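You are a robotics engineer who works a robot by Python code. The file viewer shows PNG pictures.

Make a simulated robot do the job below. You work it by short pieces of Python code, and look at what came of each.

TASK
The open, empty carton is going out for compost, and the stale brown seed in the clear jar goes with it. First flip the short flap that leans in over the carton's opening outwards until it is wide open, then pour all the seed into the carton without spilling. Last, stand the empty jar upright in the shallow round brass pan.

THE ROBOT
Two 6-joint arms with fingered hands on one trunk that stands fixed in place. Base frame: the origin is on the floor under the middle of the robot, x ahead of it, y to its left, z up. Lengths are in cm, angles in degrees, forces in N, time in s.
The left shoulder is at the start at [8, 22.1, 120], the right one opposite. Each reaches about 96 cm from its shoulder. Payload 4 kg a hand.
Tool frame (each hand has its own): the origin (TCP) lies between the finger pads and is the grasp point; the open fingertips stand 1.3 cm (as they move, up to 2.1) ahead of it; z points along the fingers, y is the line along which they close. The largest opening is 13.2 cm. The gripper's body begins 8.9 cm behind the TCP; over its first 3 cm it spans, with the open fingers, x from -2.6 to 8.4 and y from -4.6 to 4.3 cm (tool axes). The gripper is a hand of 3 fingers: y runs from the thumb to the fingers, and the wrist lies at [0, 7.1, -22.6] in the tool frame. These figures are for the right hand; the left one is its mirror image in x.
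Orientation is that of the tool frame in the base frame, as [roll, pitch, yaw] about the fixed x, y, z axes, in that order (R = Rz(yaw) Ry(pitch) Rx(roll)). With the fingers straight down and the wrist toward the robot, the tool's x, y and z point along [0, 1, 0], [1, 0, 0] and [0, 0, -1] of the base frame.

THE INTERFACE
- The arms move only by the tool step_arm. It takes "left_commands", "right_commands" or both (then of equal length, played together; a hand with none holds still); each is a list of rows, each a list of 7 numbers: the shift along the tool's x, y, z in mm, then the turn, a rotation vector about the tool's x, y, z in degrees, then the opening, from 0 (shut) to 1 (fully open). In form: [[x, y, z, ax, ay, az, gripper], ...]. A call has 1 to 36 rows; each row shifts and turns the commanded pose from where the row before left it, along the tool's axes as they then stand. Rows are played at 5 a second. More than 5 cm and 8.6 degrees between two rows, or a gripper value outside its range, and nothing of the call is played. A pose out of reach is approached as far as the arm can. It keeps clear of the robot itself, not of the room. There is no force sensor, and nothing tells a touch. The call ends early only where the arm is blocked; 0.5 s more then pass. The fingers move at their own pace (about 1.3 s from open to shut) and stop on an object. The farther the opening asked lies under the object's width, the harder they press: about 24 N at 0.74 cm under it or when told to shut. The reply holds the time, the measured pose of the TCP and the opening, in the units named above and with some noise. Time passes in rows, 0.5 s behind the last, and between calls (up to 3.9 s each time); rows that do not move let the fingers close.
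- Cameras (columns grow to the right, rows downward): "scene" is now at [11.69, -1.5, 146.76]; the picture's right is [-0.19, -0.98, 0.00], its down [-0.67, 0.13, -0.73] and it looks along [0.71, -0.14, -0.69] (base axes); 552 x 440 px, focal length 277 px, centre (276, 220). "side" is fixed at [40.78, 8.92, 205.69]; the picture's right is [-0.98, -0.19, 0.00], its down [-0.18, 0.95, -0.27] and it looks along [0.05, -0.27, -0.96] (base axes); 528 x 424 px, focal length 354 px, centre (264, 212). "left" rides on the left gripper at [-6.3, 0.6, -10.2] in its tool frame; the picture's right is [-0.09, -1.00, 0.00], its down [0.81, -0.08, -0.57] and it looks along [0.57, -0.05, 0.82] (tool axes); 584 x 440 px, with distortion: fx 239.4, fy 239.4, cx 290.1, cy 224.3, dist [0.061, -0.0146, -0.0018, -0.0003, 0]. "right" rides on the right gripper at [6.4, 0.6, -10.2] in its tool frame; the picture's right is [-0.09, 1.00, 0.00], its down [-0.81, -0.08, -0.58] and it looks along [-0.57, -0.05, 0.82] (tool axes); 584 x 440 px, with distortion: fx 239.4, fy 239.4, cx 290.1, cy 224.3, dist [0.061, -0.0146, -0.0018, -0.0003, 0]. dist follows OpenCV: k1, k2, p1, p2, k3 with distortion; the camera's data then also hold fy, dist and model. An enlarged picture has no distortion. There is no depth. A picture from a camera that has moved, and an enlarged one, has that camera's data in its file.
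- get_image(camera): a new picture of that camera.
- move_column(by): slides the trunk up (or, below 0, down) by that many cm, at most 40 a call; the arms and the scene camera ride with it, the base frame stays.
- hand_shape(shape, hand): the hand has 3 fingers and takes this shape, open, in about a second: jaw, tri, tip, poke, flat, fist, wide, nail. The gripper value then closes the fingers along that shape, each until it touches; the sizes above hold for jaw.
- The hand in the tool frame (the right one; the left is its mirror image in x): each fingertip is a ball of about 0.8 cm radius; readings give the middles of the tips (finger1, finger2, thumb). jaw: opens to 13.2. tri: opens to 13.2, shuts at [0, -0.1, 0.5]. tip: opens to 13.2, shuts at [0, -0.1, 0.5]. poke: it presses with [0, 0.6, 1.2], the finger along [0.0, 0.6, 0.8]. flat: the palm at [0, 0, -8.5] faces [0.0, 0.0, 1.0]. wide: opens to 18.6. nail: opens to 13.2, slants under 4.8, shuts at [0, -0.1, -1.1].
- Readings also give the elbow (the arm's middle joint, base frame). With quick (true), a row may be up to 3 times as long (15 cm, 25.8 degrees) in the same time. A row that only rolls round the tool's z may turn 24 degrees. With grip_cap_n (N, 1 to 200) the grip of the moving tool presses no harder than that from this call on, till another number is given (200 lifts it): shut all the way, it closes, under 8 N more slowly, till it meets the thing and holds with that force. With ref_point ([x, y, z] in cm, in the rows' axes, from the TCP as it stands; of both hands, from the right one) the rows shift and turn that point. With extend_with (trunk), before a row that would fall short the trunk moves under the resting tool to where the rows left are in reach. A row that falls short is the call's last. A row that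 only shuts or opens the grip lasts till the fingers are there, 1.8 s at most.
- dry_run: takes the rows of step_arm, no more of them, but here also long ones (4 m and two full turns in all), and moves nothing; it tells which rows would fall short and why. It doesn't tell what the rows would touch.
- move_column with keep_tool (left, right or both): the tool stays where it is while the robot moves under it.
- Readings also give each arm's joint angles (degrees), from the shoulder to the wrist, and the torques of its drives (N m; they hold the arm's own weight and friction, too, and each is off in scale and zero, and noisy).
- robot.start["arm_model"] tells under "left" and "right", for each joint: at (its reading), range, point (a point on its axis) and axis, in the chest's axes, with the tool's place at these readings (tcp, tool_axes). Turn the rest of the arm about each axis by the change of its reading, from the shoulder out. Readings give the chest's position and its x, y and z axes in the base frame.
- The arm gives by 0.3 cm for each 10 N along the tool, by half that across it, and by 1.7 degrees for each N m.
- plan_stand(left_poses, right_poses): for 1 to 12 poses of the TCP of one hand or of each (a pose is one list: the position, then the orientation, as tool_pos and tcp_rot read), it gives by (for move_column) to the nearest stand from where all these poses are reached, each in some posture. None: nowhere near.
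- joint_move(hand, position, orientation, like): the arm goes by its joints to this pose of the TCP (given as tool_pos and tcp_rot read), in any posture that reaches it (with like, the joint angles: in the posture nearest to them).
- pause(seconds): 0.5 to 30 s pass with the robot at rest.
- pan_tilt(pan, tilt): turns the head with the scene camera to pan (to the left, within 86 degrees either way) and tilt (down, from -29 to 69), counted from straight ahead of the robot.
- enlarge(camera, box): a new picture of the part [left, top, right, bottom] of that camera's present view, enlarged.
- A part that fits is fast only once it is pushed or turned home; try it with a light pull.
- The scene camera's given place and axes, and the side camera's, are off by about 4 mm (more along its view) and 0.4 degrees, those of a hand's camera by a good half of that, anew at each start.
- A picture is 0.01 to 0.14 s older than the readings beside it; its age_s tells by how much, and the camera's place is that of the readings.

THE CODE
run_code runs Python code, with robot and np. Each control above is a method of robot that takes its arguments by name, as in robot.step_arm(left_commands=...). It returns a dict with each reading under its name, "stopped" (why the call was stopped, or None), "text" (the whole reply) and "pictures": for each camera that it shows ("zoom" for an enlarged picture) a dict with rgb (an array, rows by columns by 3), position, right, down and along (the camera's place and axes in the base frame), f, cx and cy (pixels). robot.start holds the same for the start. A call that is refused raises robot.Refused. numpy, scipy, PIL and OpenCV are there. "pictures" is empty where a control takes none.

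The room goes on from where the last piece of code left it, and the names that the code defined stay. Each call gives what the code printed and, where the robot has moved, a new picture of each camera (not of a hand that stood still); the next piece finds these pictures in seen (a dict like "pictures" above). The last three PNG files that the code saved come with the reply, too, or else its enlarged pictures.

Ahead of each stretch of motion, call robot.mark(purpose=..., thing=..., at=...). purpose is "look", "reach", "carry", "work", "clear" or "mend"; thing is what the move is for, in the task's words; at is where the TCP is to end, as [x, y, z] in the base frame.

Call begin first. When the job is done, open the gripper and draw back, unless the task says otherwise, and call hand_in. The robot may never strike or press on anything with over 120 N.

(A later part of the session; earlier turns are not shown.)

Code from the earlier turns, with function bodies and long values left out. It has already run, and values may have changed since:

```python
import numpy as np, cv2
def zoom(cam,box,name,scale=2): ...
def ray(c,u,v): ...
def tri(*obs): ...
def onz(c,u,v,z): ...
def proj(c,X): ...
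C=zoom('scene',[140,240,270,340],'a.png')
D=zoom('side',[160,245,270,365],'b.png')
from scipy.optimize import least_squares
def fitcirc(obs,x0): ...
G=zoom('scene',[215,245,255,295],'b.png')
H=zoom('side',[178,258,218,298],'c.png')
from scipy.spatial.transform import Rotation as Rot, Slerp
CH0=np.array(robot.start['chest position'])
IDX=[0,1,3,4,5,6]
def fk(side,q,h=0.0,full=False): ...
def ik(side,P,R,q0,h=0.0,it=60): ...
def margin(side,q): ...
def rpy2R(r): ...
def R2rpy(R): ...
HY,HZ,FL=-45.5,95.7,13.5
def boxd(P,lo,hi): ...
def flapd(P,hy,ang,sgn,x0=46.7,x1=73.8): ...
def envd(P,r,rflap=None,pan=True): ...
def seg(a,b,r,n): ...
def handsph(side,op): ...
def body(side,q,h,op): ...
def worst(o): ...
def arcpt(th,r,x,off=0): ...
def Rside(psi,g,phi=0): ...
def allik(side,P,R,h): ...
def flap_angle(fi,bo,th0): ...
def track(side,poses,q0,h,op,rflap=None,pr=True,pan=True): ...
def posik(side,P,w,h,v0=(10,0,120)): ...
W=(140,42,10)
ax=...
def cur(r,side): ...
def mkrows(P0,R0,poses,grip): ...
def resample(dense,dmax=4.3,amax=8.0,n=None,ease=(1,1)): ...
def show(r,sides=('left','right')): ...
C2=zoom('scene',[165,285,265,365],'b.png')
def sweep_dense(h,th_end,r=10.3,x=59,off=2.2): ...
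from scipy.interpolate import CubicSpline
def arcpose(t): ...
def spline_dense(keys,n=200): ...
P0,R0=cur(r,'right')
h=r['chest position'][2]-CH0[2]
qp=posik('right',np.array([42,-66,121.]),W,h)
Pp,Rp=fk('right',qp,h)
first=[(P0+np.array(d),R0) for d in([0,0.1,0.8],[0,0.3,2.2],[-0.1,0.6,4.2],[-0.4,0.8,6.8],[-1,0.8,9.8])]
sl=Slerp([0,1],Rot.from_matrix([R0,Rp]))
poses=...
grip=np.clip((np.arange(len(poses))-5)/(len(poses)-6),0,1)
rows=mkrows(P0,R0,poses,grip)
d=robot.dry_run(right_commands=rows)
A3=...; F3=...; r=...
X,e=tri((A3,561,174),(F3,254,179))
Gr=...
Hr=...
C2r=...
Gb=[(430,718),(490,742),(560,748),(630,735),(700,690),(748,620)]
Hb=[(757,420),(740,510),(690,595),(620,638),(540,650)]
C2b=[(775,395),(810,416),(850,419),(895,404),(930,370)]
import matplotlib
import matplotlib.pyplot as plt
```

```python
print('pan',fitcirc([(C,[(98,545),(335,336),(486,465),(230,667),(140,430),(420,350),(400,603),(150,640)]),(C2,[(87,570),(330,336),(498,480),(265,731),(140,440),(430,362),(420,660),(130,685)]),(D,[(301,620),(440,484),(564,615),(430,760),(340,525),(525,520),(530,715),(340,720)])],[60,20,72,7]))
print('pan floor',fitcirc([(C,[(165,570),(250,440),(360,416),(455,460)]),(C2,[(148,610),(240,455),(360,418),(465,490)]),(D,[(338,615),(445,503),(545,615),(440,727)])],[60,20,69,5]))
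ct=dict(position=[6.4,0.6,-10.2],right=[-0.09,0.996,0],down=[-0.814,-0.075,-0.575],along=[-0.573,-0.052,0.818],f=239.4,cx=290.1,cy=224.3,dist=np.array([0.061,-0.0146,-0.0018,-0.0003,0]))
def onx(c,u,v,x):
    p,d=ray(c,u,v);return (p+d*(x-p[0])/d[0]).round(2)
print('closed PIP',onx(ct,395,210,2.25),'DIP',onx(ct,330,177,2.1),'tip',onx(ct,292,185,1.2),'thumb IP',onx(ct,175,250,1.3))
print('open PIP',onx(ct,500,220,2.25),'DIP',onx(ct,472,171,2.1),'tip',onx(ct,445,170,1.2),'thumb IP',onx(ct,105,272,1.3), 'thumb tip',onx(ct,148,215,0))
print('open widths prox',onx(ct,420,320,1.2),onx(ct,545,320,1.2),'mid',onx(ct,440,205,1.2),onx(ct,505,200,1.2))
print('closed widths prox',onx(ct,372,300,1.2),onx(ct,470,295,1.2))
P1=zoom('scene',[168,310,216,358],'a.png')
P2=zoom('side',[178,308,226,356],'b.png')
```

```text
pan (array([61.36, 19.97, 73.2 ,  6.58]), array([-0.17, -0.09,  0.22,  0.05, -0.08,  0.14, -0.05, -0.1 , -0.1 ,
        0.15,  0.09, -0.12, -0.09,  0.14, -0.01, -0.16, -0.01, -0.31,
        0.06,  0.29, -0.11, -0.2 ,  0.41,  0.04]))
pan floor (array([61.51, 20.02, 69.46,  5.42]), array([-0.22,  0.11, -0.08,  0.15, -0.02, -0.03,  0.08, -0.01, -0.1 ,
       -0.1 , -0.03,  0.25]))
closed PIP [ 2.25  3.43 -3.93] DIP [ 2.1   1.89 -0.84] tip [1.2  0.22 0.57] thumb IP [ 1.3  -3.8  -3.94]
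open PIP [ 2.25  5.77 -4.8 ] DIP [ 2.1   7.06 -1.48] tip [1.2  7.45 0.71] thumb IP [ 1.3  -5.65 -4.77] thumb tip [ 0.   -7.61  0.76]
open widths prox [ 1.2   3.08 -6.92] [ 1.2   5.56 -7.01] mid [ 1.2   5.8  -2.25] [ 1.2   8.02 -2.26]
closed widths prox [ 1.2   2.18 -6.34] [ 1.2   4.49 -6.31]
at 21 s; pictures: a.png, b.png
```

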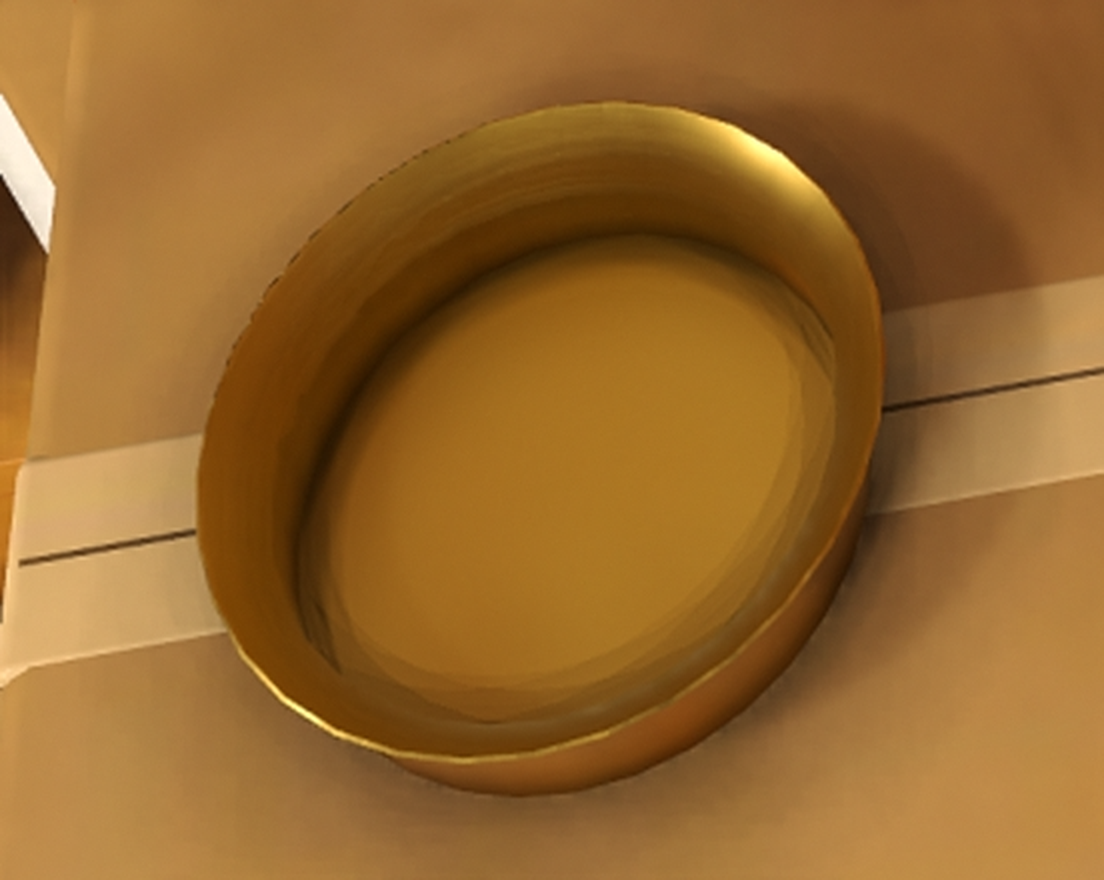

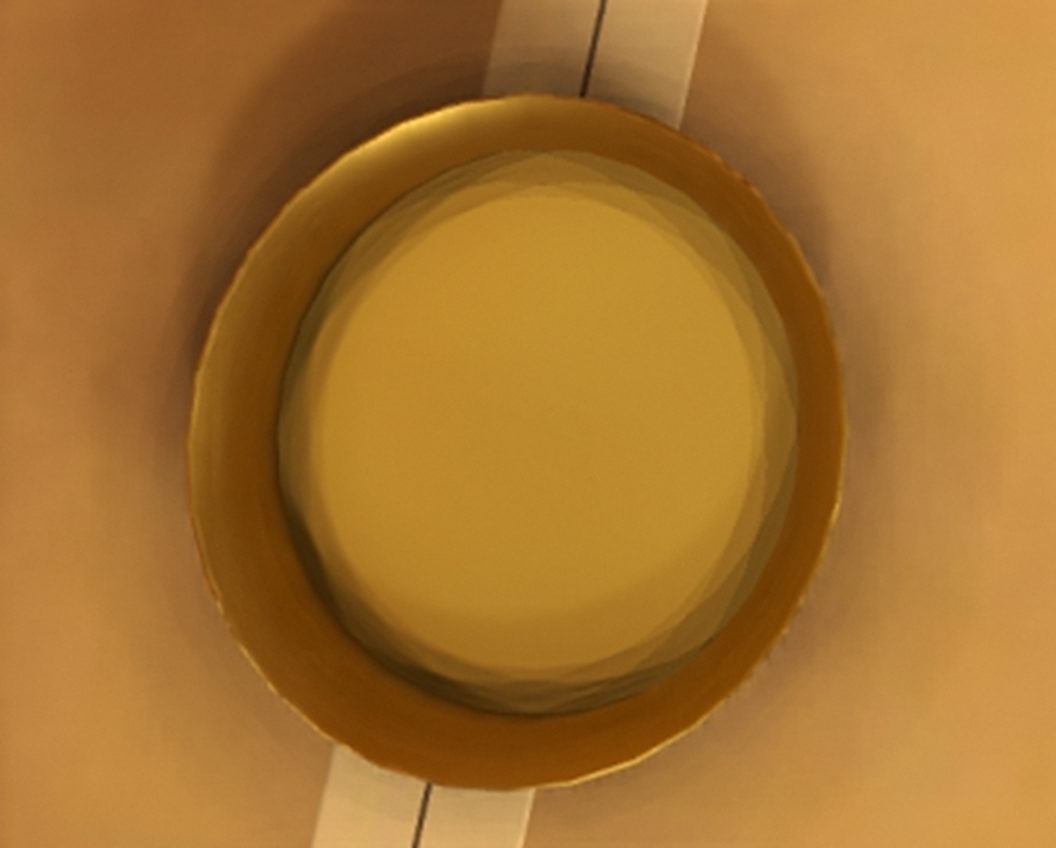

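```python
PAN=np.array([61.4,20.0]);JAR=np.array([67.3,1.7]);ZS=68.8
def handsph(side,op):
    f=op/13.2;b=4*f*(1-f);s=[]
    for x,sg in((1.2,1),(-1.2,1),(0,-1)):
        T=[x,sg*(0.8+6.6*f),0.5+0.8*b];Dp=[x,sg*(1.9+5.15*f+0.15*b),-0.84-0.64*f+0.5*b];Pp=[x,sg*(3.43+2.35*f+0.1*b),-3.93-0.87*f+0.25*b];Bs=[x,sg*3.2,-8.8]
        s+=seg(T,Dp,0.88,5)+seg(Dp,Pp,1.05,7)+seg(Pp,Bs,1.25,7)
    nf=len(s)
    s+=seg([0,-1.8,-11],[0,1.8,-11],3.0,3)+seg([0,0,-13],[0,2.6,-17.2],4.2,3)
    m=1 if side=='right' else -1
    s+=seg([m*7,0.6,-11],[m*4,0.6,-12],2.0,3)+[[-m*4.5,0,-13,2]]
    return np.array(s),nf
H2=14.0
for psi in(-25,-35):
  for g in(22,27,32):
    for zt in(74.2,74.6):
        R=Rside(psi,g);o=[]
        for P,op in((np.r_[JAR,zt]+R[:,2]*0.3,10.5),(np.r_[PAN,zt+0.3]+R[:,2]*0.3,7.5),(np.r_[PAN,zt+0.3]+R[:,2]*0.3,8.8)):
            q,e=ik('left',P,R,[0,20,0,45,80,-70,-8],H2);fi,bo=body('left',q,H2,op)
            o.append((worst(envd(bo[:,:3],bo[:,3])),worst(envd(fi[:,:3],fi[:,3]))))
            if op==10.5:qq=q
        print(psi,g,zt,qq.round(),o)
```

```text
-25 22 74.2 [ -7.  15.   0.  53.  84. -57.  -1.] [(('pan', 2.9), ('leftwall', 0.9)), (('pan', 3.4), ('pan', 0.3)), (('pan', 3.4), ('pan', -0.1))]
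-25 22 74.6 [ -7.  15.   0.  54.  83. -57.   0.] [(('pan', 3.2), ('leftwall', 0.9)), (('pan', 3.7), ('pan', 0.5)), (('pan', 3.7), ('pan', 0.1))]
-25 27 74.2 [ -7.  15.   0.  56.  77. -57.   9.] [(('pan', 4.1), ('leftwall', 0.9)), (('pan', 3.9), ('pan', 0.4)), (('pan', 3.9), ('pan', -0.1))]
-25 27 74.6 [ -7.  15.   0.  58.  77. -57.  10.] [(('pan', 4.4), ('leftwall', 0.9)), (('pan', 4.3), ('pan', 0.5)), (('pan', 4.3), ('pan', 0.2))]
-25 32 74.2 [ -8.  15.   0.  59.  71. -59.  18.] [(('pan', 5.4), ('leftwall', 1.0)), (('pan', 4.5), ('pan', 0.4)), (('pan', 4.5), ('pan', -0.1))]
-25 32 74.6 [ -8.  15.   0.  60.  71. -59.  19.] [(('pan', 5.8), ('leftwall', 1.0)), (('pan', 4.8), ('pan', 0.6)), (('pan', 4.8), ('pan', 0.2))]
-35 22 74.2 [ -3.  21.   0.  44.  81. -69.  -6.] [(('pan', 1.8), ('leftwall', 1.3)), (('pan', 3.4), ('pan', 0.3)), (('pan', 3.4), ('pan', -0.1))]
-35 22 74.6 [ -3.  21.   0.  46.  80. -69.  -5.] [(('pan', 2.1), ('leftwall', 1.3)), (('pan', 3.7), ('pan', 0.5)), (('pan', 3.7), ('pan', 0.1))]
-35 27 74.2 [ -4.  20.   0.  48.  75. -69.   3.] [(('pan', 3.4), ('leftwall', 1.3)), (('pan', 3.9), ('pan', 0.4)), (('pan', 3.9), ('pan', -0.1))]
-35 27 74.6 [ -4.  20.   0.  50.  75. -69.   4.] [(('pan', 3.8), ('leftwall', 1.3)), (('pan', 4.3), ('pan', 0.5)), (('pan', 4.3), ('pan', 0.2))]
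-35 32 74.2 [ -5.  20.   0.  52.  70. -70.  11.] [(('pan', 4.7), ('leftwall', 1.3)), (('pan', 4.5), ('pan', 0.4)), (('pan', 4.5), ('pan', -0.1))]
-35 32 74.6 [ -5.  20.   0.  53.  70. -70.  12.] [(('pan', 4.9), ('leftwall', 1.3)), (('pan', 4.8), ('pan', 0.6)), (('pan', 4.8), ('pan', 0.2))]
at 21 s; pictures: none, as the robot has not moved
```

```python
G_=26;PSI=-33;ZT=74.4
Rg=Rside(PSI,G_);Pg=np.r_[JAR,ZT]
u_t=Rg.T@np.array([0,0,1.]); bot_t=u_t*(ZS-ZT); top_t=u_t*(76.8-ZT)
def jarinfo(P,R):
    u=R@u_t;tilt=np.degrees(np.arccos(u[2]));d=np.array([0,0,-1.])+u[2]*u;d/=np.linalg.norm(d)+1e-9
    lip=P+R@top_t+3.9*d
    a=np.cross(u,[1,0,0.01]);a/=np.linalg.norm(a);b=np.cross(u,a)
    ring=np.array([np.cos(t)*a+np.sin(t)*b for t in np.linspace(0,2*np.pi,24)])
    pts=np.vstack([P+R@(bot_t+(top_t-bot_t)*f)+ring*3.9 for f in(0,.25,.5,.75,1)])
    return tilt,lip,pts,R.T@d
def trackjar(poses,q0,h):
    q=np.array(q0,float);qs=[]
    for i,(P,R) in enumerate(poses):
        qn,e=ik('left',P,R,q,h);fi,bo=body('left',qn,h,7.5);tilt,lip,pts,dd=jarinfo(P,R)
        print(i,P.round(1),qn[IDX].round(),'dq',round(np.abs(qn-q).max()),'e',round(e,1),'m',round(margin('left',qn)),'tilt',round(tilt),'lip',lip.round(1),worst(envd(bo[:,:3],bo[:,3],176)),worst(envd(fi[:,:3],fi[:,3],176)),'jar',worst(envd(pts,0,176)))
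        q=qn;qs.append(q)
    return qs
qg,_=ik('left',Pg,Rg,[0,20,0,45,80,-70,-8],H2)
for psi_p in(-25,-40):
    print(psi_p)
    keys=[(Pg,Rg),(np.array([66,4,86.]),Rg),(np.array([64,5,102.]),Rg),(np.array([62.5,3.5,115.]),Rg),(np.array([61.5,-4,119.]),Rside(psi_p,G_)),(np.array([60.5,-13,118.]),Rside(psi_p,G_)),(np.array([60,-20,114.]),Rside(psi_p,G_))]
    for phi,p,z in((30,26,112),(60,25,110),(90,22,108),(120,19,108),(150,16,108),(165,15,108)):
        keys.append((np.array([59,-23,z],float),Rside(psi_p,p,phi)))
    _=trackjar(keys,qg,H2)
```

```text
-25
0 [67.3  1.7 74.4] [ -4.  18.  52.  77. -67.   3.] dq 0 e 0.0 m 48 tilt 0 lip [67.3  1.7 76.8] ('pan', 3.5) ('leftwall', 2.5) jar ('lstack', 0.0)
1 [66.  4. 86.] [ -1.  10.  83.  69. -77.  26.] dq 31 e 0.0 m 38 tilt 0 lip [66.   4.  88.4] ('leftwall', 11.0) ('leftwall', 4.8) jar ('leftwall', 6.2)
2 [ 64.   5. 102.] [ -0.  12. 108.  66. -88.  50.] dq 26 e 0.0 m 27 tilt 0 lip [ 64.    5.  104.4] ('lflap', 9.4) ('lflap', 4.5) jar ('lflap', 5.3)
3 [ 62.5   3.5 115. ] [ -2.  21. 120.  65. -96.  71.] dq 20 e 0.0 m 19 tilt 0 lip [ 62.5   3.5 117.4] ('lflap', 12.3) ('lflap', 5.1) jar ('lflap', 3.0)
4 [ 61.5  -4.  119. ] [-16.  24. 125.  48. -90.  84.] dq 18 e 0.0 m 22 tilt 0 lip [ 61.5  -4.  121.4] ('lflap', 10.7) ('lflap', 8.1) jar ('lflap', 4.4)
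5 [ 60.5 -13.  118. ] [-29.  26. 120.  37. -82.  86.] dq 12 e 0.0 m 27 tilt 0 lip [ 60.5 -13.  120.4] ('lflap', 9.3) ('lflap', 8.3) jar ('lflap', 6.5)
6 [ 60. -20. 114.] [-37.  25. 112.  31. -72.  85.] dq 10 e 0.0 m 35 tilt 0 lip [ 60.  -20.  116.4] ('lflap', 6.0) ('farwall', 10.4) jar ('farwall', 9.6)
7 [ 59. -23. 112.] [-41.  30. 106.  23. -88.  65.] dq 20 e 0.0 m 27 tilt 27 lip [ 56.6 -26.9 112.4] ('lflap', 6.2) ('farwall', 10.6) jar ('farwall', 9.4)
8 [ 59. -23. 110.] [ -43.   31.  103.    9. -101.   42.] dq 23 e 0.0 m 14 tilt 54 lip [ 56.3 -26.3 108.3] ('lflap', 6.6) ('farwall', 10.3) jar ('farwall', 8.3)
9 [ 59. -23. 108.] [ -47.   31.  100.  -11. -104.   17.] dq 25 e 0.0 m 11 tilt 81 lip [ 56.7 -25.  104.5] ('nearflap', 5.9) ('nearflap', 9.7) jar ('farwall', 7.7)
10 [ 59. -23. 108.] [ -51.   30.   98.  -33. -102.   -6.] dq 23 e 0.0 m 13 tilt 106 lip [ 58.  -23.6 103.6] ('nearflap', 5.2) ('nearflap', 10.7) jar ('farwall', 7.7)
11 [ 59. -23. 108.] [-55.  27.  96. -54. -92. -25.] dq 21 e 0.0 m 23 tilt 129 lip [ 59.6 -22.9 103.5] ('nearflap', 4.6) ('farwall', 11.4) jar ('farwall', 7.7)
12 [ 59. -23. 108.] [-56.  26.  94. -63. -86. -33.] dq 9 e 0.0 m 29 tilt 136 lip [ 60.2 -23.1 103.6] ('nearflap', 4.5) ('farwall', 10.9) jar ('farwall', 7.8)
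-40
0 [67.3  1.7 74.4] [ -4.  18.  52.  77. -67.   3.] dq 0 e 0.0 m 48 tilt 0 lip [67.3  1.7 76.8] ('pan', 3.5) ('leftwall', 2.5) jar ('lstack', 0.0)
1 [66.  4. 86.] [ -1.  10.  83.  69. -77.  26.] dq 31 e 0.0 m 38 tilt 0 lip [66.   4.  88.4] ('leftwall', 11.0) ('leftwall', 4.8) jar ('leftwall', 6.2)
2 [ 64.   5. 102.] [ -0.  12. 108.  66. -88.  50.] dq 26 e 0.0 m 27 tilt 0 lip [ 64.    5.  104.4] ('lflap', 9.4) ('lflap', 4.5) jar ('lflap', 5.3)
3 [ 62.5   3.5 115. ] [ -2.  21. 120.  65. -96.  71.] dq 20 e 0.0 m 19 tilt 0 lip [ 62.5   3.5 117.4] ('lflap', 12.3) ('lflap', 5.1) jar ('lflap', 3.0)
4 [ 61.5  -4.  119. ] [-10.  28. 118.  65. -97.  75.] dq 8 e 0.0 m 18 tilt 0 lip [ 61.5  -4.  121.4] ('lflap', 12.2) ('lflap', 7.8) jar ('lflap', 4.4)
5 [ 60.5 -13.  118. ] [-22.  28. 115.  56. -90.  76.] dq 12 e 0.0 m 25 tilt 0 lip [ 60.5 -13.  120.4] ('lflap', 8.6) ('lflap', 8.5) jar ('lflap', 6.5)
6 [ 60. -20. 114.] [-30.  27. 108.  50. -81.  73.] dq 9 e 0.0 m 34 tilt 0 lip [ 60.  -20.  116.4] ('lflap', 5.3) ('farwall', 9.7) jar ('farwall', 9.6)
7 [ 59. -23. 112.] [-35.  31. 104.  37. -95.  52.] dq 21 e 0.0 m 20 tilt 27 lip [ 55.7 -26.1 112.4] ('lflap', 4.2) ('farwall', 9.9) jar ('farwall', 9.0)
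8 [ 59. -23. 110.] [ -38.   32.  102.   20. -105.   27.] dq 25 e 0.0 m 10 tilt 54 lip [ 55.5 -25.4 108.3] ('lflap', 4.5) ('farwall', 10.0) jar ('farwall', 7.9)
9 [ 59. -23. 108.] [ -42.   29.  102.   -1. -104.    2.] dq 26 e 0.0 m 11 tilt 81 lip [ 56.3 -24.3 104.5] ('lflap', 5.5) ('nearflap', 10.3) jar ('farwall', 7.7)
10 [ 59. -23. 108.] [-46.  27. 103. -22. -96. -21.] dq 22 e 0.0 m 19 tilt 106 lip [ 57.8 -23.3 103.6] ('nearflap', 5.6) ('lflap', 10.5) jar ('farwall', 7.9)
11 [ 59. -23. 108.] [-49.  23. 103. -42. -82. -38.] dq 19 e 0.0 m 33 tilt 129 lip [ 59.6 -23.  103.5] ('nearflap', 5.2) ('lflap', 10.0) jar ('farwall', 7.7)
12 [ 59. -23. 108.] [-50.  21. 102. -50. -73. -45.] dq 9 e 0.0 m 42 tilt 136 lip [ 60.1 -23.4 103.6] ('nearflap', 5.4) ('lflap', 10.0) jar ('farwall', 7.9)
at 21 s; pictures: none, as the robot has not moved
```

```python
Ppre=Pg-Rg[:,2]*9+[0,0,0.8]
robot.mark(purpose='reach',thing='clear jar of seed',at=[float(x) for x in Ppre.round(1)])
r=robot.move_column(by=-11);show(r)
h=r['chest position'][2]-CH0[2]
P0,R0=cur(r,'left');print(np.degrees(Rot.from_matrix(R0.T@Rg).magnitude()))
sl=Slerp([0,1],Rot.from_matrix([R0,Rg]))
keys=[(P0,R0),(np.array([63.5,32,84.]),sl(0.36).as_matrix()),(np.array([58.5,17,84.]),sl(0.78).as_matrix()),(Ppre,Rg)]
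poses=resample(spline_dense(keys))
grip=np.linspace(1,0.8,len(poses)+1)[1:];grip=np.maximum(0.8,1-0.04*np.arange(1,len(poses)+1))
_=track('left',poses,r['left_joint angles'],h,grip*13.2,176)
rows=mkrows(P0,R0,poses,grip)
d=robot.dry_run(left_commands=rows);print(d['text'])
```

```text
t 22.6 stopped None chest [0.52, -0.05, 134.08]
left [69.06, 44.35, 76.81] [152.8, -9.5, 92.3] open 13.16 q [17.8, 37.8, 0.0, 46.9, -12.4, -94.7, -14.4] tau [-0.23, 18.49, 0.64, 8.32, 0.14, 0.3, -0.06]
right [41.94, -65.77, 110.06] [-123.7, -19.1, -157.2] open 13.04 q [39.3, 3.8, 0.0, 127.2, 139.5, 42.0, 10.4] tau [0.77, 10.59, -0.36, 9.72, -0.56, -1.08, 0.07]
84.33317966233103
0 [68.6 43.3 77.6] [ 18.  37.  50. -10. -97. -14.] dq 3 e 0.0 m 18 ('back', 8.0) ('back', 7.8)
1 [67.6 41.2 79.2] [  18.   33.   59.   -4. -104.  -13.] dq 8 e 0.0 m 11 ('back', 9.1) ('back', 6.9)
2 [66.2 38.  81.3] [  18.   30.   69.    4. -110.   -9.] dq 10 e 0.0 m 5 ('back', 10.9) ('back', 6.2)
3 [64.7 34.7 83. ] [  18.   26.   77.   12. -115.   -3.] dq 9 e 0.0 m 0 ('back', 13.0) ('back', 6.8)
4 [63.2 31.2 84.2] [  18.   22.   84.   22. -117.    3.] dq 9 e 0.0 m -2 ('back', 15.4) ('pan', 7.1)
5 [61.7 27.9 84.8] [  18.   18.   89.   31. -117.   10.] dq 9 e 0.0 m -2 ('pan', 17.4) ('pan', 7.5)
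6 [60.3 24.4 85. ] [  17.   13.   93.   39. -114.   15.] dq 8 e 0.0 m 1 ('pan', 16.9) ('pan', 8.1)
7 [59.2 21.  84.8] [  16.    9.   95.   46. -109.   19.] dq 7 e 0.0 m 6 ('pan', 16.2) ('pan', 8.2)
8 [58.6 17.6 84.2] [  14.    5.   96.   53. -103.   21.] dq 7 e 0.0 m 12 ('pan', 15.1) ('pan', 8.6)
9 [58.5 13.7 82.9] [ 10.   3.  94.  58. -95.  22.] dq 8 e 0.0 m 20 ('pan', 13.3) ('pan', 9.3)
10 [59.3  9.9 81.2] [  6.   2.  88.  64. -85.  20.] dq 9 e 0.0 m 30 ('pan', 10.8) ('pan', 6.1)
11 [60.1  7.4 79.8] [  3.   3.  83.  69. -79.  17.] dq 6 e 0.0 m 36 ('pan', 9.3) ('pan', 4.7)
12 [60.5  6.1 79.1] [  1.   3.  80.  71. -76.  15.] dq 3 e 0.0 m 39 ('pan', 8.6) ('pan', 4.5)
left hand would fall short: row 5, 6 (row 5: joint 5 at its end (1 is at the shoulder); short by 4.1 cm and 8.0 degrees; another posture of the arm reaches the last pose; with extend_with the robot looks for a place from which the rows are in reach)
left fingertips at the last pose, as now bent (base frame): [[65.1, 11.7, 79.9], [64.2, 12.3, 77.7], [56.5, -0.5, 78.8]]
at 23 s; pictures: scene, right, left, side
```

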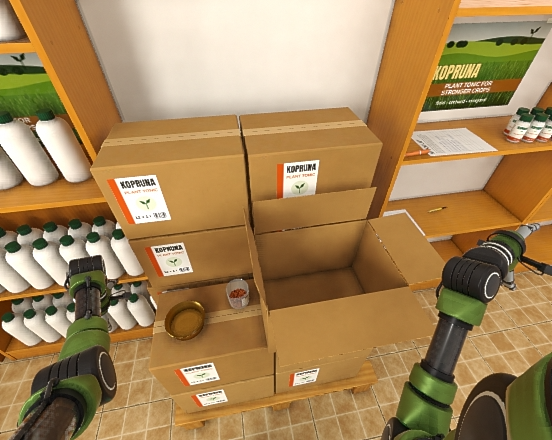

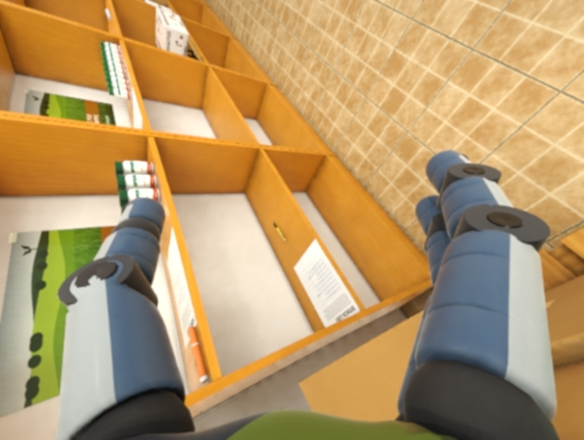

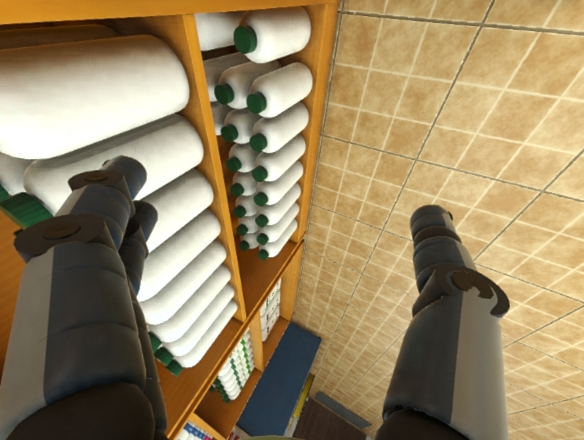

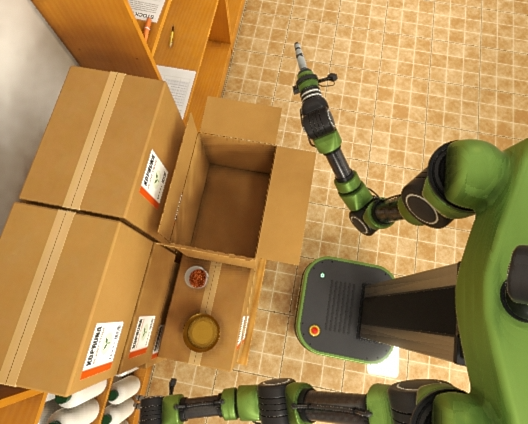

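```python
q0=np.array(r['left_joint angles']);q1,e=ik('left',Ppre,Rg,[1,3,0,80,71,-76,15],h);print(q1.round(),e)
keys=[(P0,R0),(np.array([65,32,82.5]),R0),(np.array([60,17,83.]),R0),(Ppre,Rg)]
dp=[p for p,_ in spline_dense(keys,101)];dense=[];v=q0[[0,1,3]]
for t,p in zip(np.linspace(0,1,101),dp):
    q=posik('left',p,(q0+(q1-q0)*t)[4:],h,v);v=q[[0,1,3]];dense.append(fk('left',q,h))
dense[0]=(P0,R0)
poses=resample(dense)
grip=np.maximum(0.8,1-0.04*np.arange(1,len(poses)+1))
qs=track('left',poses,r['left_joint angles'],h,grip*13.2,176)
rows=mkrows(P0,R0,poses,grip)
d=robot.dry_run(left_commands=rows);print(d['text'])
def minclear(side,qs,h,ops):
    m=99
    for q,o in zip(qs,ops):
        fi,bo=body(side,q,h,o);P=np.vstack([fi,bo]);m=min(m,min(envd(P[:,:3],P[:,3],176).values()))
    return m
mc=minclear('left',qs,h,grip*13.2);print(mc)
if 'every row is in reach' in d['text'] and mc>3:
    r=robot.step_arm(left_commands=rows);show(r,['left'])
```

```text
[  1.   3.   0.  80.  71. -76.  15.] 3.1962436929967046e-06
0 [69.  44.2 76.9] [ 18.  42.  41. -12. -95. -14.] dq 6 e 0.0 m 20 ('back', 6.7) ('back', 8.3)
1 [68.9 43.9 77.1] [ 18.  49.  27. -11. -95. -14.] dq 13 e 0.0 m 20 ('back', 5.2) ('back', 8.1)
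2 [68.3 41.9 78.2] [ 18.  57.  14.  -6. -95. -13.] dq 13 e 0.0 m 12 ('back', 4.2) ('back', 7.0)
3 [67.5 39.1 79.7] [  17.   52.   27.    0. -107.  -10.] dq 13 e 0.0 m 8 ('back', 4.0) ('back', 5.7)
4 [66.5 36.  81.1] [  17.   47.   37.    8. -116.   -4.] dq 10 e 0.0 m -1 ('back', 4.2) ('back', 5.2)
5 [65.3 32.8 82.3] [  17.   43.   45.   17. -122.    5.] dq 9 e 0.0 m -7 ('back', 4.8) ('back', 5.9)
6 [63.9 29.3 83.1] [  16.   39.   53.   27. -126.   15.] dq 11 e 0.0 m -11 ('back', 5.8) ('back', 7.4)
7 [62.5 25.5 83.5] [  14.   35.   59.   37. -127.   27.] dq 12 e 0.0 m -12 ('back', 7.2) ('pan', 8.8)
8 [61.1 21.6 83.5] [  12.   31.   64.   47. -126.   39.] dq 12 e 0.0 m -11 ('back', 8.8) ('pan', 7.2)
9 [60.1 17.7 83.1] [  10.   28.   67.   54. -121.   49.] dq 10 e 0.0 m -6 ('back', 10.3) ('pan', 7.0)
10 [59.7 13.8 82.2] [   8.   25.   68.   60. -115.   57.] dq 8 e 0.0 m 0 ('back', 11.4) ('pan', 6.2)
11 [59.9 10.  80.8] [   5.   24.   67.   64. -106.   63.] dq 8 e 0.0 m 9 ('back', 11.2) ('pan', 3.4)
12 [60.3  7.4 79.7] [   3.   23.   66.   66. -100.   65.] dq 7 e 0.0 m 15 ('back', 10.8) ('pan', 2.2)
13 [60.5  6.1 79.1] [  1.  22.  64.  68. -96.  66.] dq 3 e 0.0 m 19 ('back', 10.6) ('pan', 2.5)
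left hand would fall short: row 5, 6, 7, 8, 9, 10 (row 5: joint 5 at its end (1 is at the shoulder); short by 0.7 cm and 1.0 degrees; another posture of the arm reaches the last pose; with extend_with the robot looks for a place from which the rows are in reach)
left fingertips at the last pose, as now bent (base frame): [[63.9, 11.7, 75.7], [61.6, 12.2, 75.0], [57.8, -0.4, 82.0]]
2.1881706978729003
at 23 s; pictures: scene, side
```

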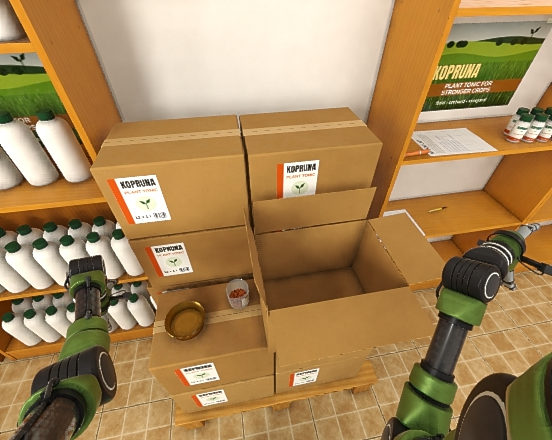

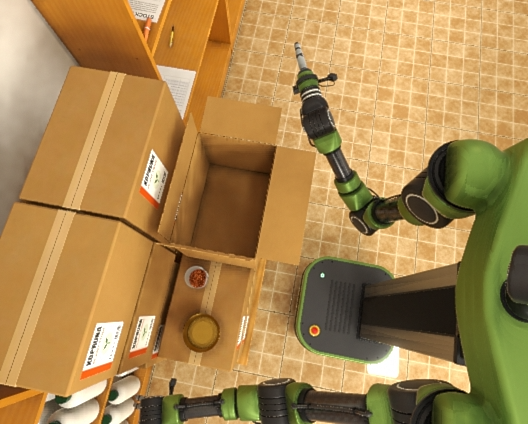

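```python
Pm=fk('left',q0,h)[0]
dense=[]
for t in np.linspace(0,1,101):
    P,R=fk('left',q0+(q1-q0)*t,h);dense.append((P+(P0-Pm)*(1-t)+np.array([0,0,5.0])*np.sin(np.pi*t),R))
dense[0]=(P0,R0)
poses=resample(dense)
grip=np.maximum(0.8,1-0.04*np.arange(1,len(poses)+1))
qs=track('left',poses,r['left_joint angles'],h,grip*13.2,176)
rows=mkrows(P0,R0,poses,grip)
d=robot.dry_run(left_commands=rows);print(d['text'])
mc=minclear('left',qs,h,grip*13.2);print(mc)
if 'every row is in reach' in d['text'] and mc>3:
    r=robot.step_arm(left_commands=rows);show(r,['left'])
```

```text
0 [69.2 42.9 76.8] [ 17.  37.  48. -10. -94. -13.] dq 3 e 0.0 m 21 ('back', 7.7) ('back', 7.2)
1 [69.5 39.9 76.8] [ 16.  35.  52.  -5. -95. -12.] dq 5 e 0.0 m 20 ('back', 8.2) ('back', 4.7)
2 [69.7 35.7 77. ] [ 15.  31.  58.   3. -96.  -9.] dq 8 e 0.0 m 19 ('back', 9.3) ('back', 2.0)
3 [69.6 31.4 77.4] [ 13.  28.  63.  11. -96.  -5.] dq 8 e 0.0 m 19 ('pan', 10.1) ('back', 2.1)
4 [69.2 27.3 77.9] [ 12.  24.  68.  19. -95.  -1.] dq 8 e 0.0 m 20 ('pan', 9.1) ('pan', -0.4)
5 [68.6 23.4 78.4] [ 10.  21.  72.  26. -94.   3.] dq 8 e 0.0 m 21 ('pan', 9.1) ('pan', 2.2)
6 [67.7 19.7 78.7] [  9.  18.  75.  34. -92.   7.] dq 7 e 0.0 m 23 ('pan', 9.4) ('pan', 1.6)
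7 [66.6 16.4 78.9] [  7.  15.  77.  41. -89.  10.] dq 7 e 0.0 m 26 ('pan', 8.8) ('pan', 2.0)
8 [65.3 13.4 79.1] [  6.  12.  79.  48. -85.  12.] dq 7 e 0.0 m 30 ('pan', 7.9) ('pan', 4.9)
9 [63.9 10.7 79.1] [  4.   9.  80.  56. -82.  14.] dq 7 e 0.0 m 33 ('pan', 7.4) ('pan', 5.2)
10 [62.3  8.3 79.1] [  3.   6.  80.  63. -79.  15.] dq 8 e 0.0 m 36 ('pan', 7.5) ('pan', 4.6)
11 [61.1  6.8 79.1] [  2.   4.  80.  69. -77.  15.] dq 5 e 0.0 m 38 ('pan', 8.2) ('pan', 4.4)
12 [60.5  6.1 79.1] [  1.   3.  80.  71. -76.  15.] dq 3 e 0.0 m 39 ('pan', 8.6) ('pan', 4.5)
every row is in reach
left fingertips at the last pose, as now bent (base frame): [[65.1, 11.7, 79.9], [64.2, 12.3, 77.7], [56.5, -0.4, 78.9]]
-0.40076708097929775
at 23 s; pictures: scene, side
```

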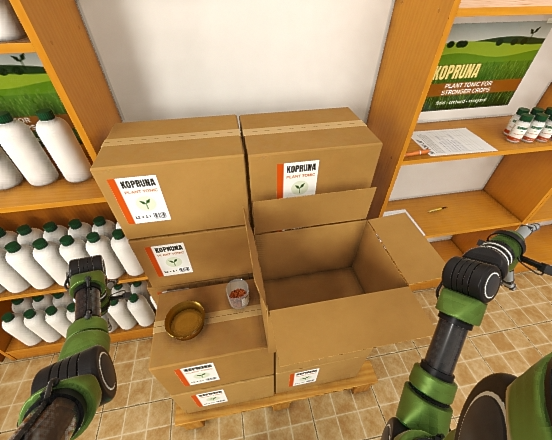

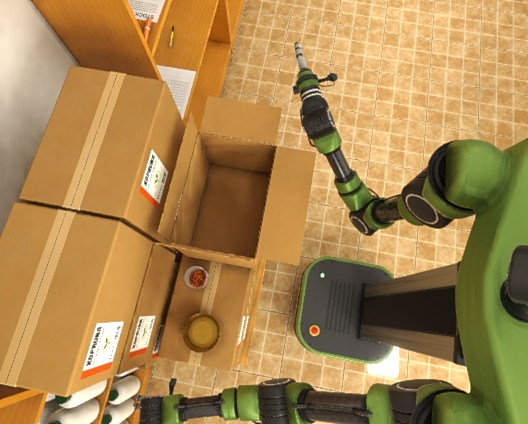

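```python
keys=[(P0,R0),(np.array([66,33,81.5]),R0),(np.array([61.5,18,82.5]),R0),(Ppre,Rg)]
dp=[p for p,_ in spline_dense(keys,101)]
dense=[(p,fk('left',q0+(q1-q0)*t,h)[1]) for p,t in zip(dp,np.linspace(0,1,101))];dense[0]=(P0,R0)
poses=resample(dense)
grip=np.maximum(0.8,1-0.04*np.arange(1,len(poses)+1))
qs=track('left',poses,r['left_joint angles'],h,grip*13.2,176)
rows=mkrows(P0,R0,poses,grip)
d=robot.dry_run(left_commands=rows);print(d['text'])
mc=minclear('left',qs,h,grip*13.2);print(mc)
if 'every row is in reach' in d['text'] and mc>3:
    r=robot.step_arm(left_commands=rows);show(r,['left'])
```

```text
0 [68.8 43.3 77.4] [ 18.  36.  50. -10. -96. -14.] dq 4 e 0.0 m 19 ('back', 8.2) ('back', 7.7)
1 [68.3 41.1 78.4] [ 18.  32.  59.  -4. -99. -14.] dq 9 e 0.0 m 16 ('back', 9.6) ('back', 6.4)
2 [67.4 37.8 79.9] [  18.   28.   68.    3. -103.  -11.] dq 9 e 0.0 m 12 ('back', 11.7) ('back', 5.1)
3 [66.4 34.5 81.1] [  17.   23.   76.   11. -105.   -7.] dq 8 e 0.0 m 10 ('back', 13.9) ('back', 5.3)
4 [65.3 30.8 82. ] [  17.   19.   82.   19. -106.   -2.] dq 8 e 0.0 m 9 ('pan', 14.2) ('pan', 4.2)
5 [64.  27.  82.6] [  16.   15.   87.   27. -105.    3.] dq 8 e 0.0 m 10 ('pan', 13.7) ('pan', 4.9)
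6 [62.8 23.1 82.8] [  14.   11.   91.   35. -102.    8.] dq 8 e 0.0 m 13 ('pan', 13.2) ('pan', 6.4)
7 [61.8 19.4 82.7] [ 12.   8.  92.  42. -98.  12.] dq 7 e 0.0 m 17 ('pan', 12.6) ('pan', 5.4)
8 [61.1 15.8 82.1] [ 10.   5.  92.  49. -93.  15.] dq 7 e 0.0 m 22 ('pan', 11.9) ('pan', 6.1)
9 [60.7 12.5 81.3] [  7.   4.  89.  56. -87.  16.] dq 7 e 0.0 m 28 ('pan', 10.4) ('pan', 7.5)
10 [60.6  9.3 80.3] [  5.   3.  85.  63. -81.  16.] dq 7 e 0.0 m 34 ('pan', 9.2) ('pan', 5.5)
11 [60.5  7.2 79.5] [  2.   3.  82.  69. -78.  16.] dq 5 e 0.0 m 37 ('pan', 8.8) ('pan', 4.6)
12 [60.5  6.1 79.1] [  1.   3.  80.  71. -76.  15.] dq 3 e 0.0 m 39 ('pan', 8.6) ('pan', 4.5)
every row is in reach
left fingertips at the last pose, as now bent (base frame): [[65.1, 11.7, 79.9], [64.2, 12.3, 77.7], [56.5, -0.5, 78.9]]
4.1987518427167965
t 26.3 stopped None chest [0.23, -0.05, 134.03]
left [60.37, 6.18, 78.84] [-179.9, 63.9, 147.3] open 10.61 q [1.5, 2.6, 0.0, 80.7, 71.3, -76.0, 15.3] tau [0.05, 8.49, 1.4, 9.54, 0.89, 0.15, -0.22]
at 26 s; pictures: scene, left, side
```

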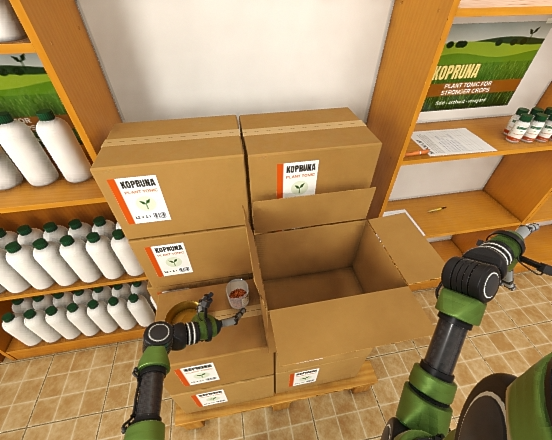

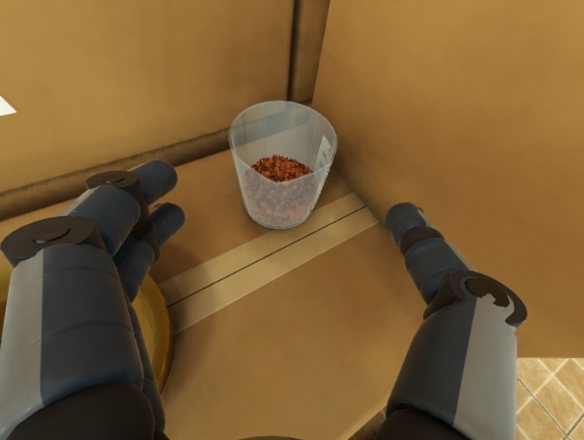

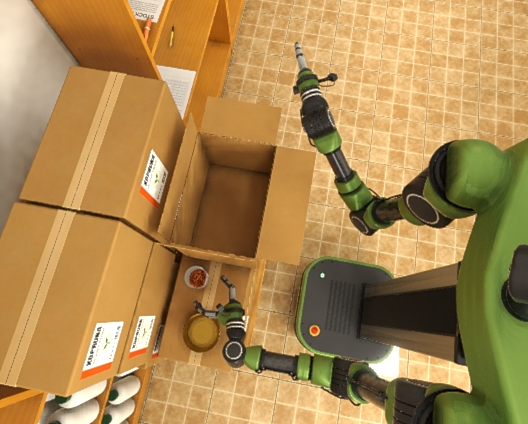

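```python
L1=zoom('left',[200,85,370,245],'a.png')
def circ(c,z,rad,n=48): return np.array([[c[0]+rad*np.cos(t),c[1]+rad*np.sin(t),z] for t in np.linspace(0,2*np.pi,n)])
def overlay(c,name,curves,out):
    im=cv2.imread(name)
    for X in curves:
        for u,v in proj(c,X): cv2.circle(im,(int(round(u)),int(round(v))),2,(255,0,0),-1)
    cv2.imwrite(out,im)
overlay(L1,'a.png',[circ(JAR,76.8,3.9),circ(JAR,68.8,3.6)],'b.png')
```

```text
at 26 s; pictures: a.png, b.png
```

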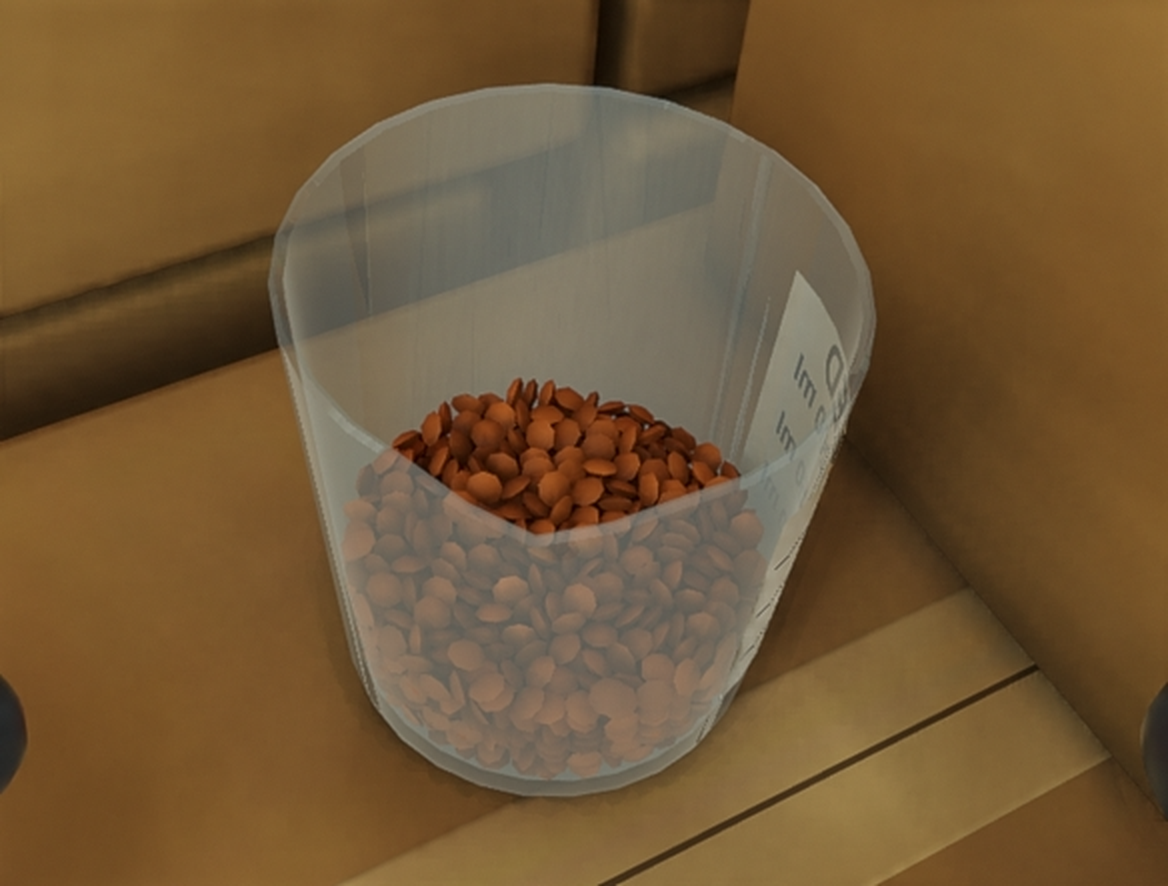

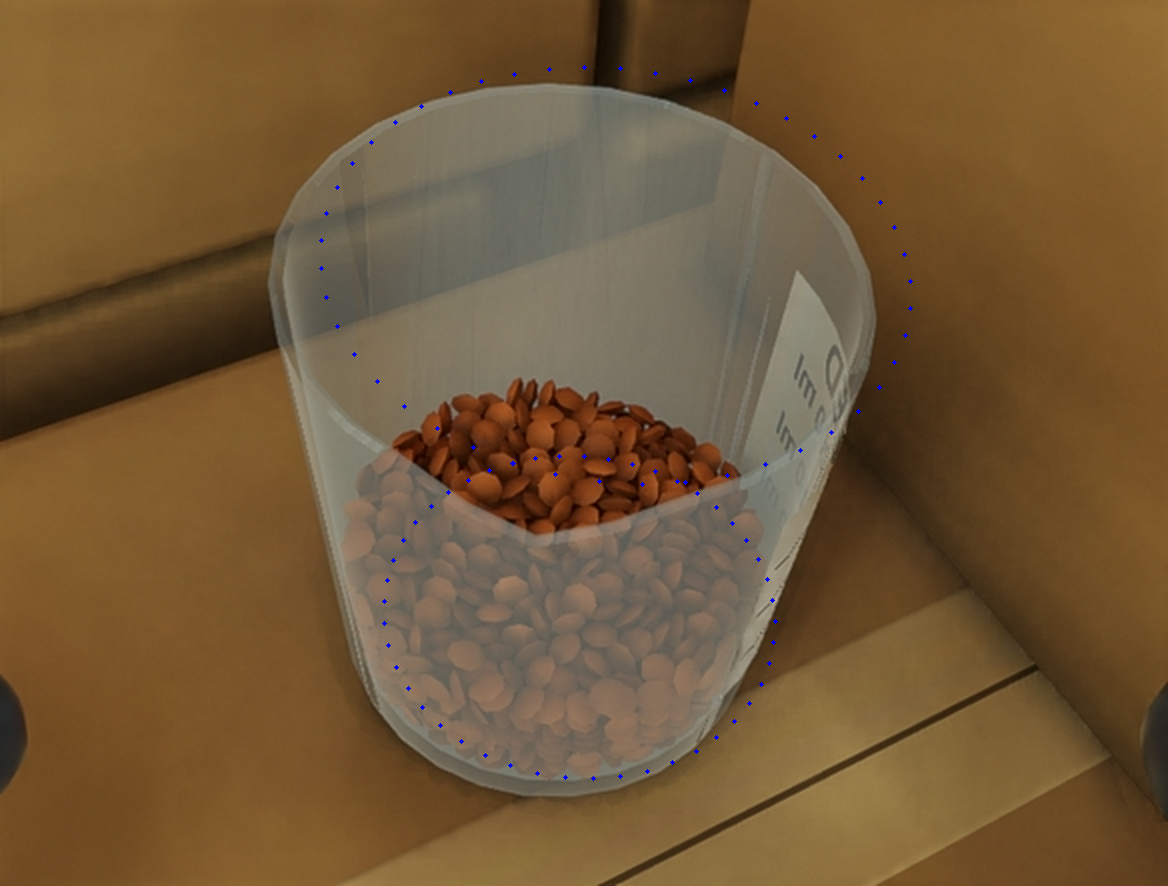

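```python
P0,R0=cur(r,'left');tips=np.array(r['left_fingertips']);print(tips)
TW=tips@R0.T+P0
L2=zoom('left',[110,130,450,270],'a.png');S2=zoom('side',[178,258,250,330],'b.png')
def ball(c,X,rad):
    d=X-np.array(c['position']);d/=np.linalg.norm(d);a=np.cross(d,[0,1,0.1]);a/=np.linalg.norm(a);b=np.cross(d,a)
    return np.array([X+rad*(np.cos(t)*a+np.sin(t)*b) for t in np.linspace(0,2*np.pi,16)])
overlay(L2,'a.png',[ball(L2,X,0.8) for X in TW],'a.png');overlay(S2,'b.png',[ball(S2,X,0.8) for X in TW]+[circ(JAR,76.8,3.9)],'b.png')
Lr=[(269,280),(290,205),(350,140),(440,96),(550,84),(660,100),(760,142),(840,212),(875,310),(850,395)]
Lb=[(385,718),(430,762),(490,787),(550,797),(620,787),(690,752)]
def fit2(c,pts,z):
    Q=np.array([onz(c,*p,z)[:2] for p in pts]);s=least_squares(lambda p:np.linalg.norm(Q-p[:2],axis=1)-p[2],[67,2,4]);return s.x.round(2),np.abs(s.fun).max().round(2)
for z in(76,76.4,76.8,77.2):print('rim',z,fit2(L1,Lr,z))
for z in(68.2,68.5,68.8):print('bot',z,fit2(L1,Lb,z))
print('tape',tri((L1,1036,666),(H,920,84)),tri((L1,1036,666),(G,993,746)))
```

```text
[[-1.2   6.04  0.54]
 [ 1.23  5.97  0.54]
 [ 0.04 -6.2   0.4 ]]
rim 76 (array([67.95,  1.93,  4.18]), np.float64(0.04))
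rim 76.4 (array([67.57,  2.18,  4.05]), np.float64(0.04))
rim 76.8 (array([67.19,  2.43,  3.92]), np.float64(0.04))
rim 77.2 (array([66.8 ,  2.67,  3.8 ]), np.float64(0.04))
bot 68.2 (array([67.58,  2.15,  3.68]), np.float64(0.03))
bot 68.5 (array([67.42,  2.26,  3.64]), np.float64(0.03))
bot 68.8 (array([67.25,  2.37,  3.59]), np.float64(0.03))
tape (array([62.45, -5.76, 68.02]), [0.07, 0.07]) (array([62.74, -6.01, 67.82]), [0.16, 0.16])
at 26 s; pictures: a.png, b.png
```

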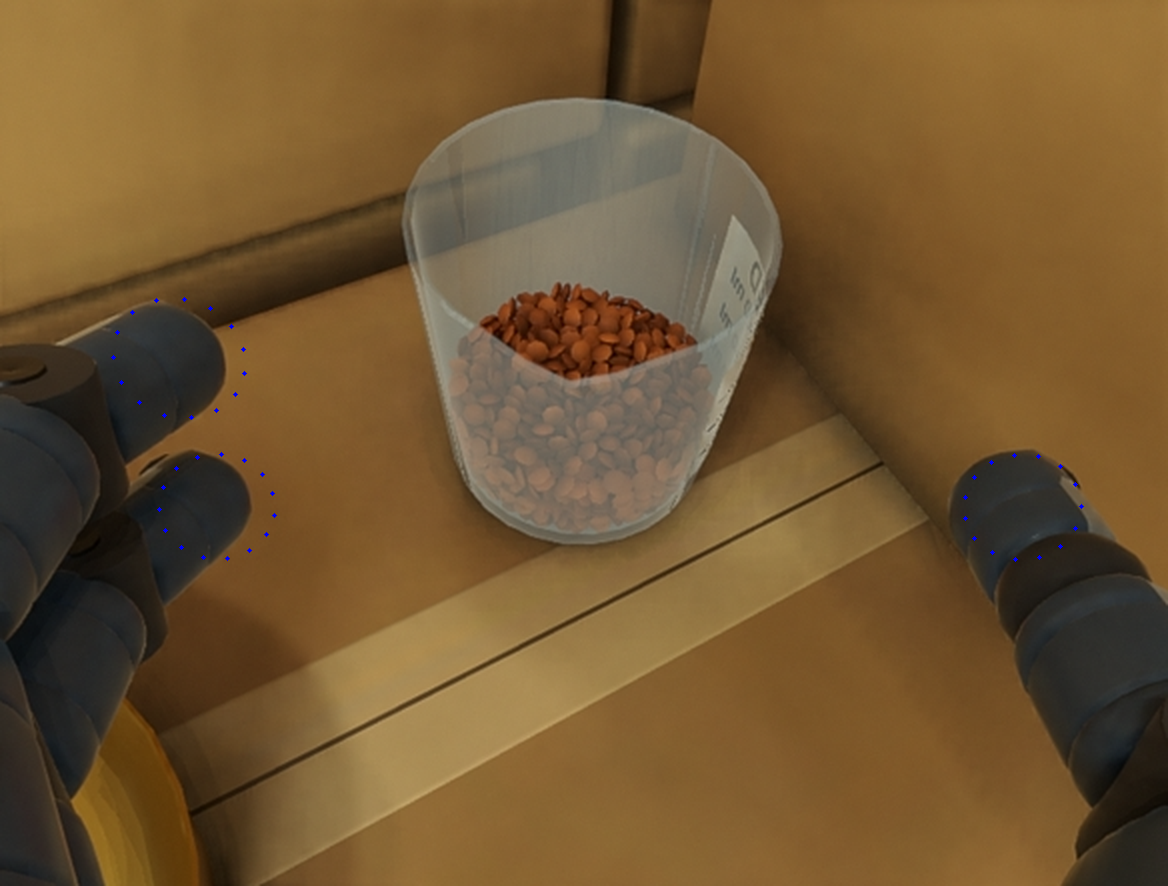

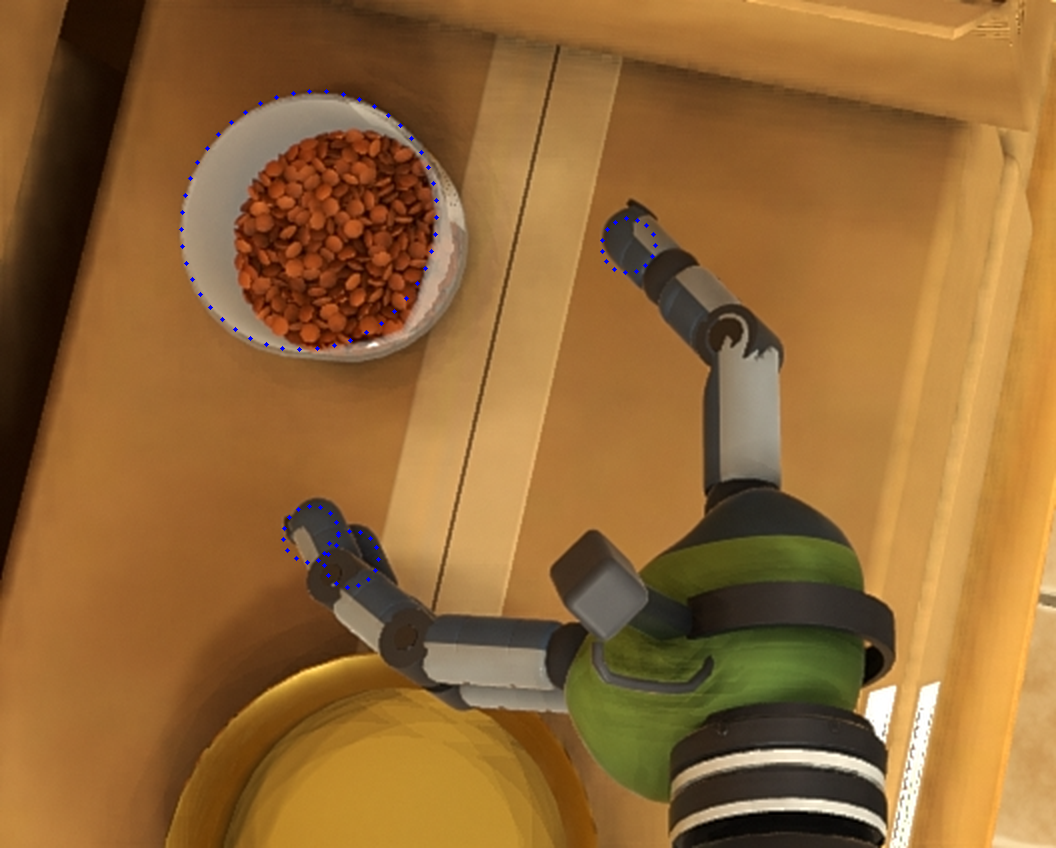

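```python
JAR=np.array([67.3,1.95]);ZT=74.3
Pg=np.r_[JAR,ZT]+Rg[:,2]*0.4
fr=[0.08,0.24,0.44,0.64,0.81,0.93,1.0]
poses=[(P0+(Pg-P0)*f,Rg) for f in fr]
grip=[0.8,0.8,0.8,0.79,0.77,0.75,0.72]
rows=mkrows(P0,R0,poses,grip)+[[0,0,0,0,0,0,0.72],[0,0,0,0,0,0,0.0],[0,0,0,0,0,0,0.0]]
robot.mark(purpose='reach',thing='clear jar of seed',at=[float(x) for x in Pg.round(1)])
r=robot.step_arm(left_commands=rows,grip_cap_n=18);show(r,['left']);print(r['left_fingertips'])
S2=zoom('side',[172,252,244,324],'b.png');C3=zoom('scene',[195,265,275,335],'a.png')
```

```text
t 30.1 stopped None chest [0.22, 0.01, 134.13]
left [67.35, 1.61, 74.31] [-179.9, 63.9, 147.3] open 6.8 q [-4.3, 18.3, 0.0, 51.7, 76.4, -66.8, 3.5] tau [-0.86, 13.44, 0.92, 8.48, 0.99, 0.12, -0.36]
[[-1.15, 4.36, 0.51], [1.21, 4.3, 0.5], [0.07, -4.17, 0.33]]
at 30 s; pictures: scene, left, side, b.png, a.png
```

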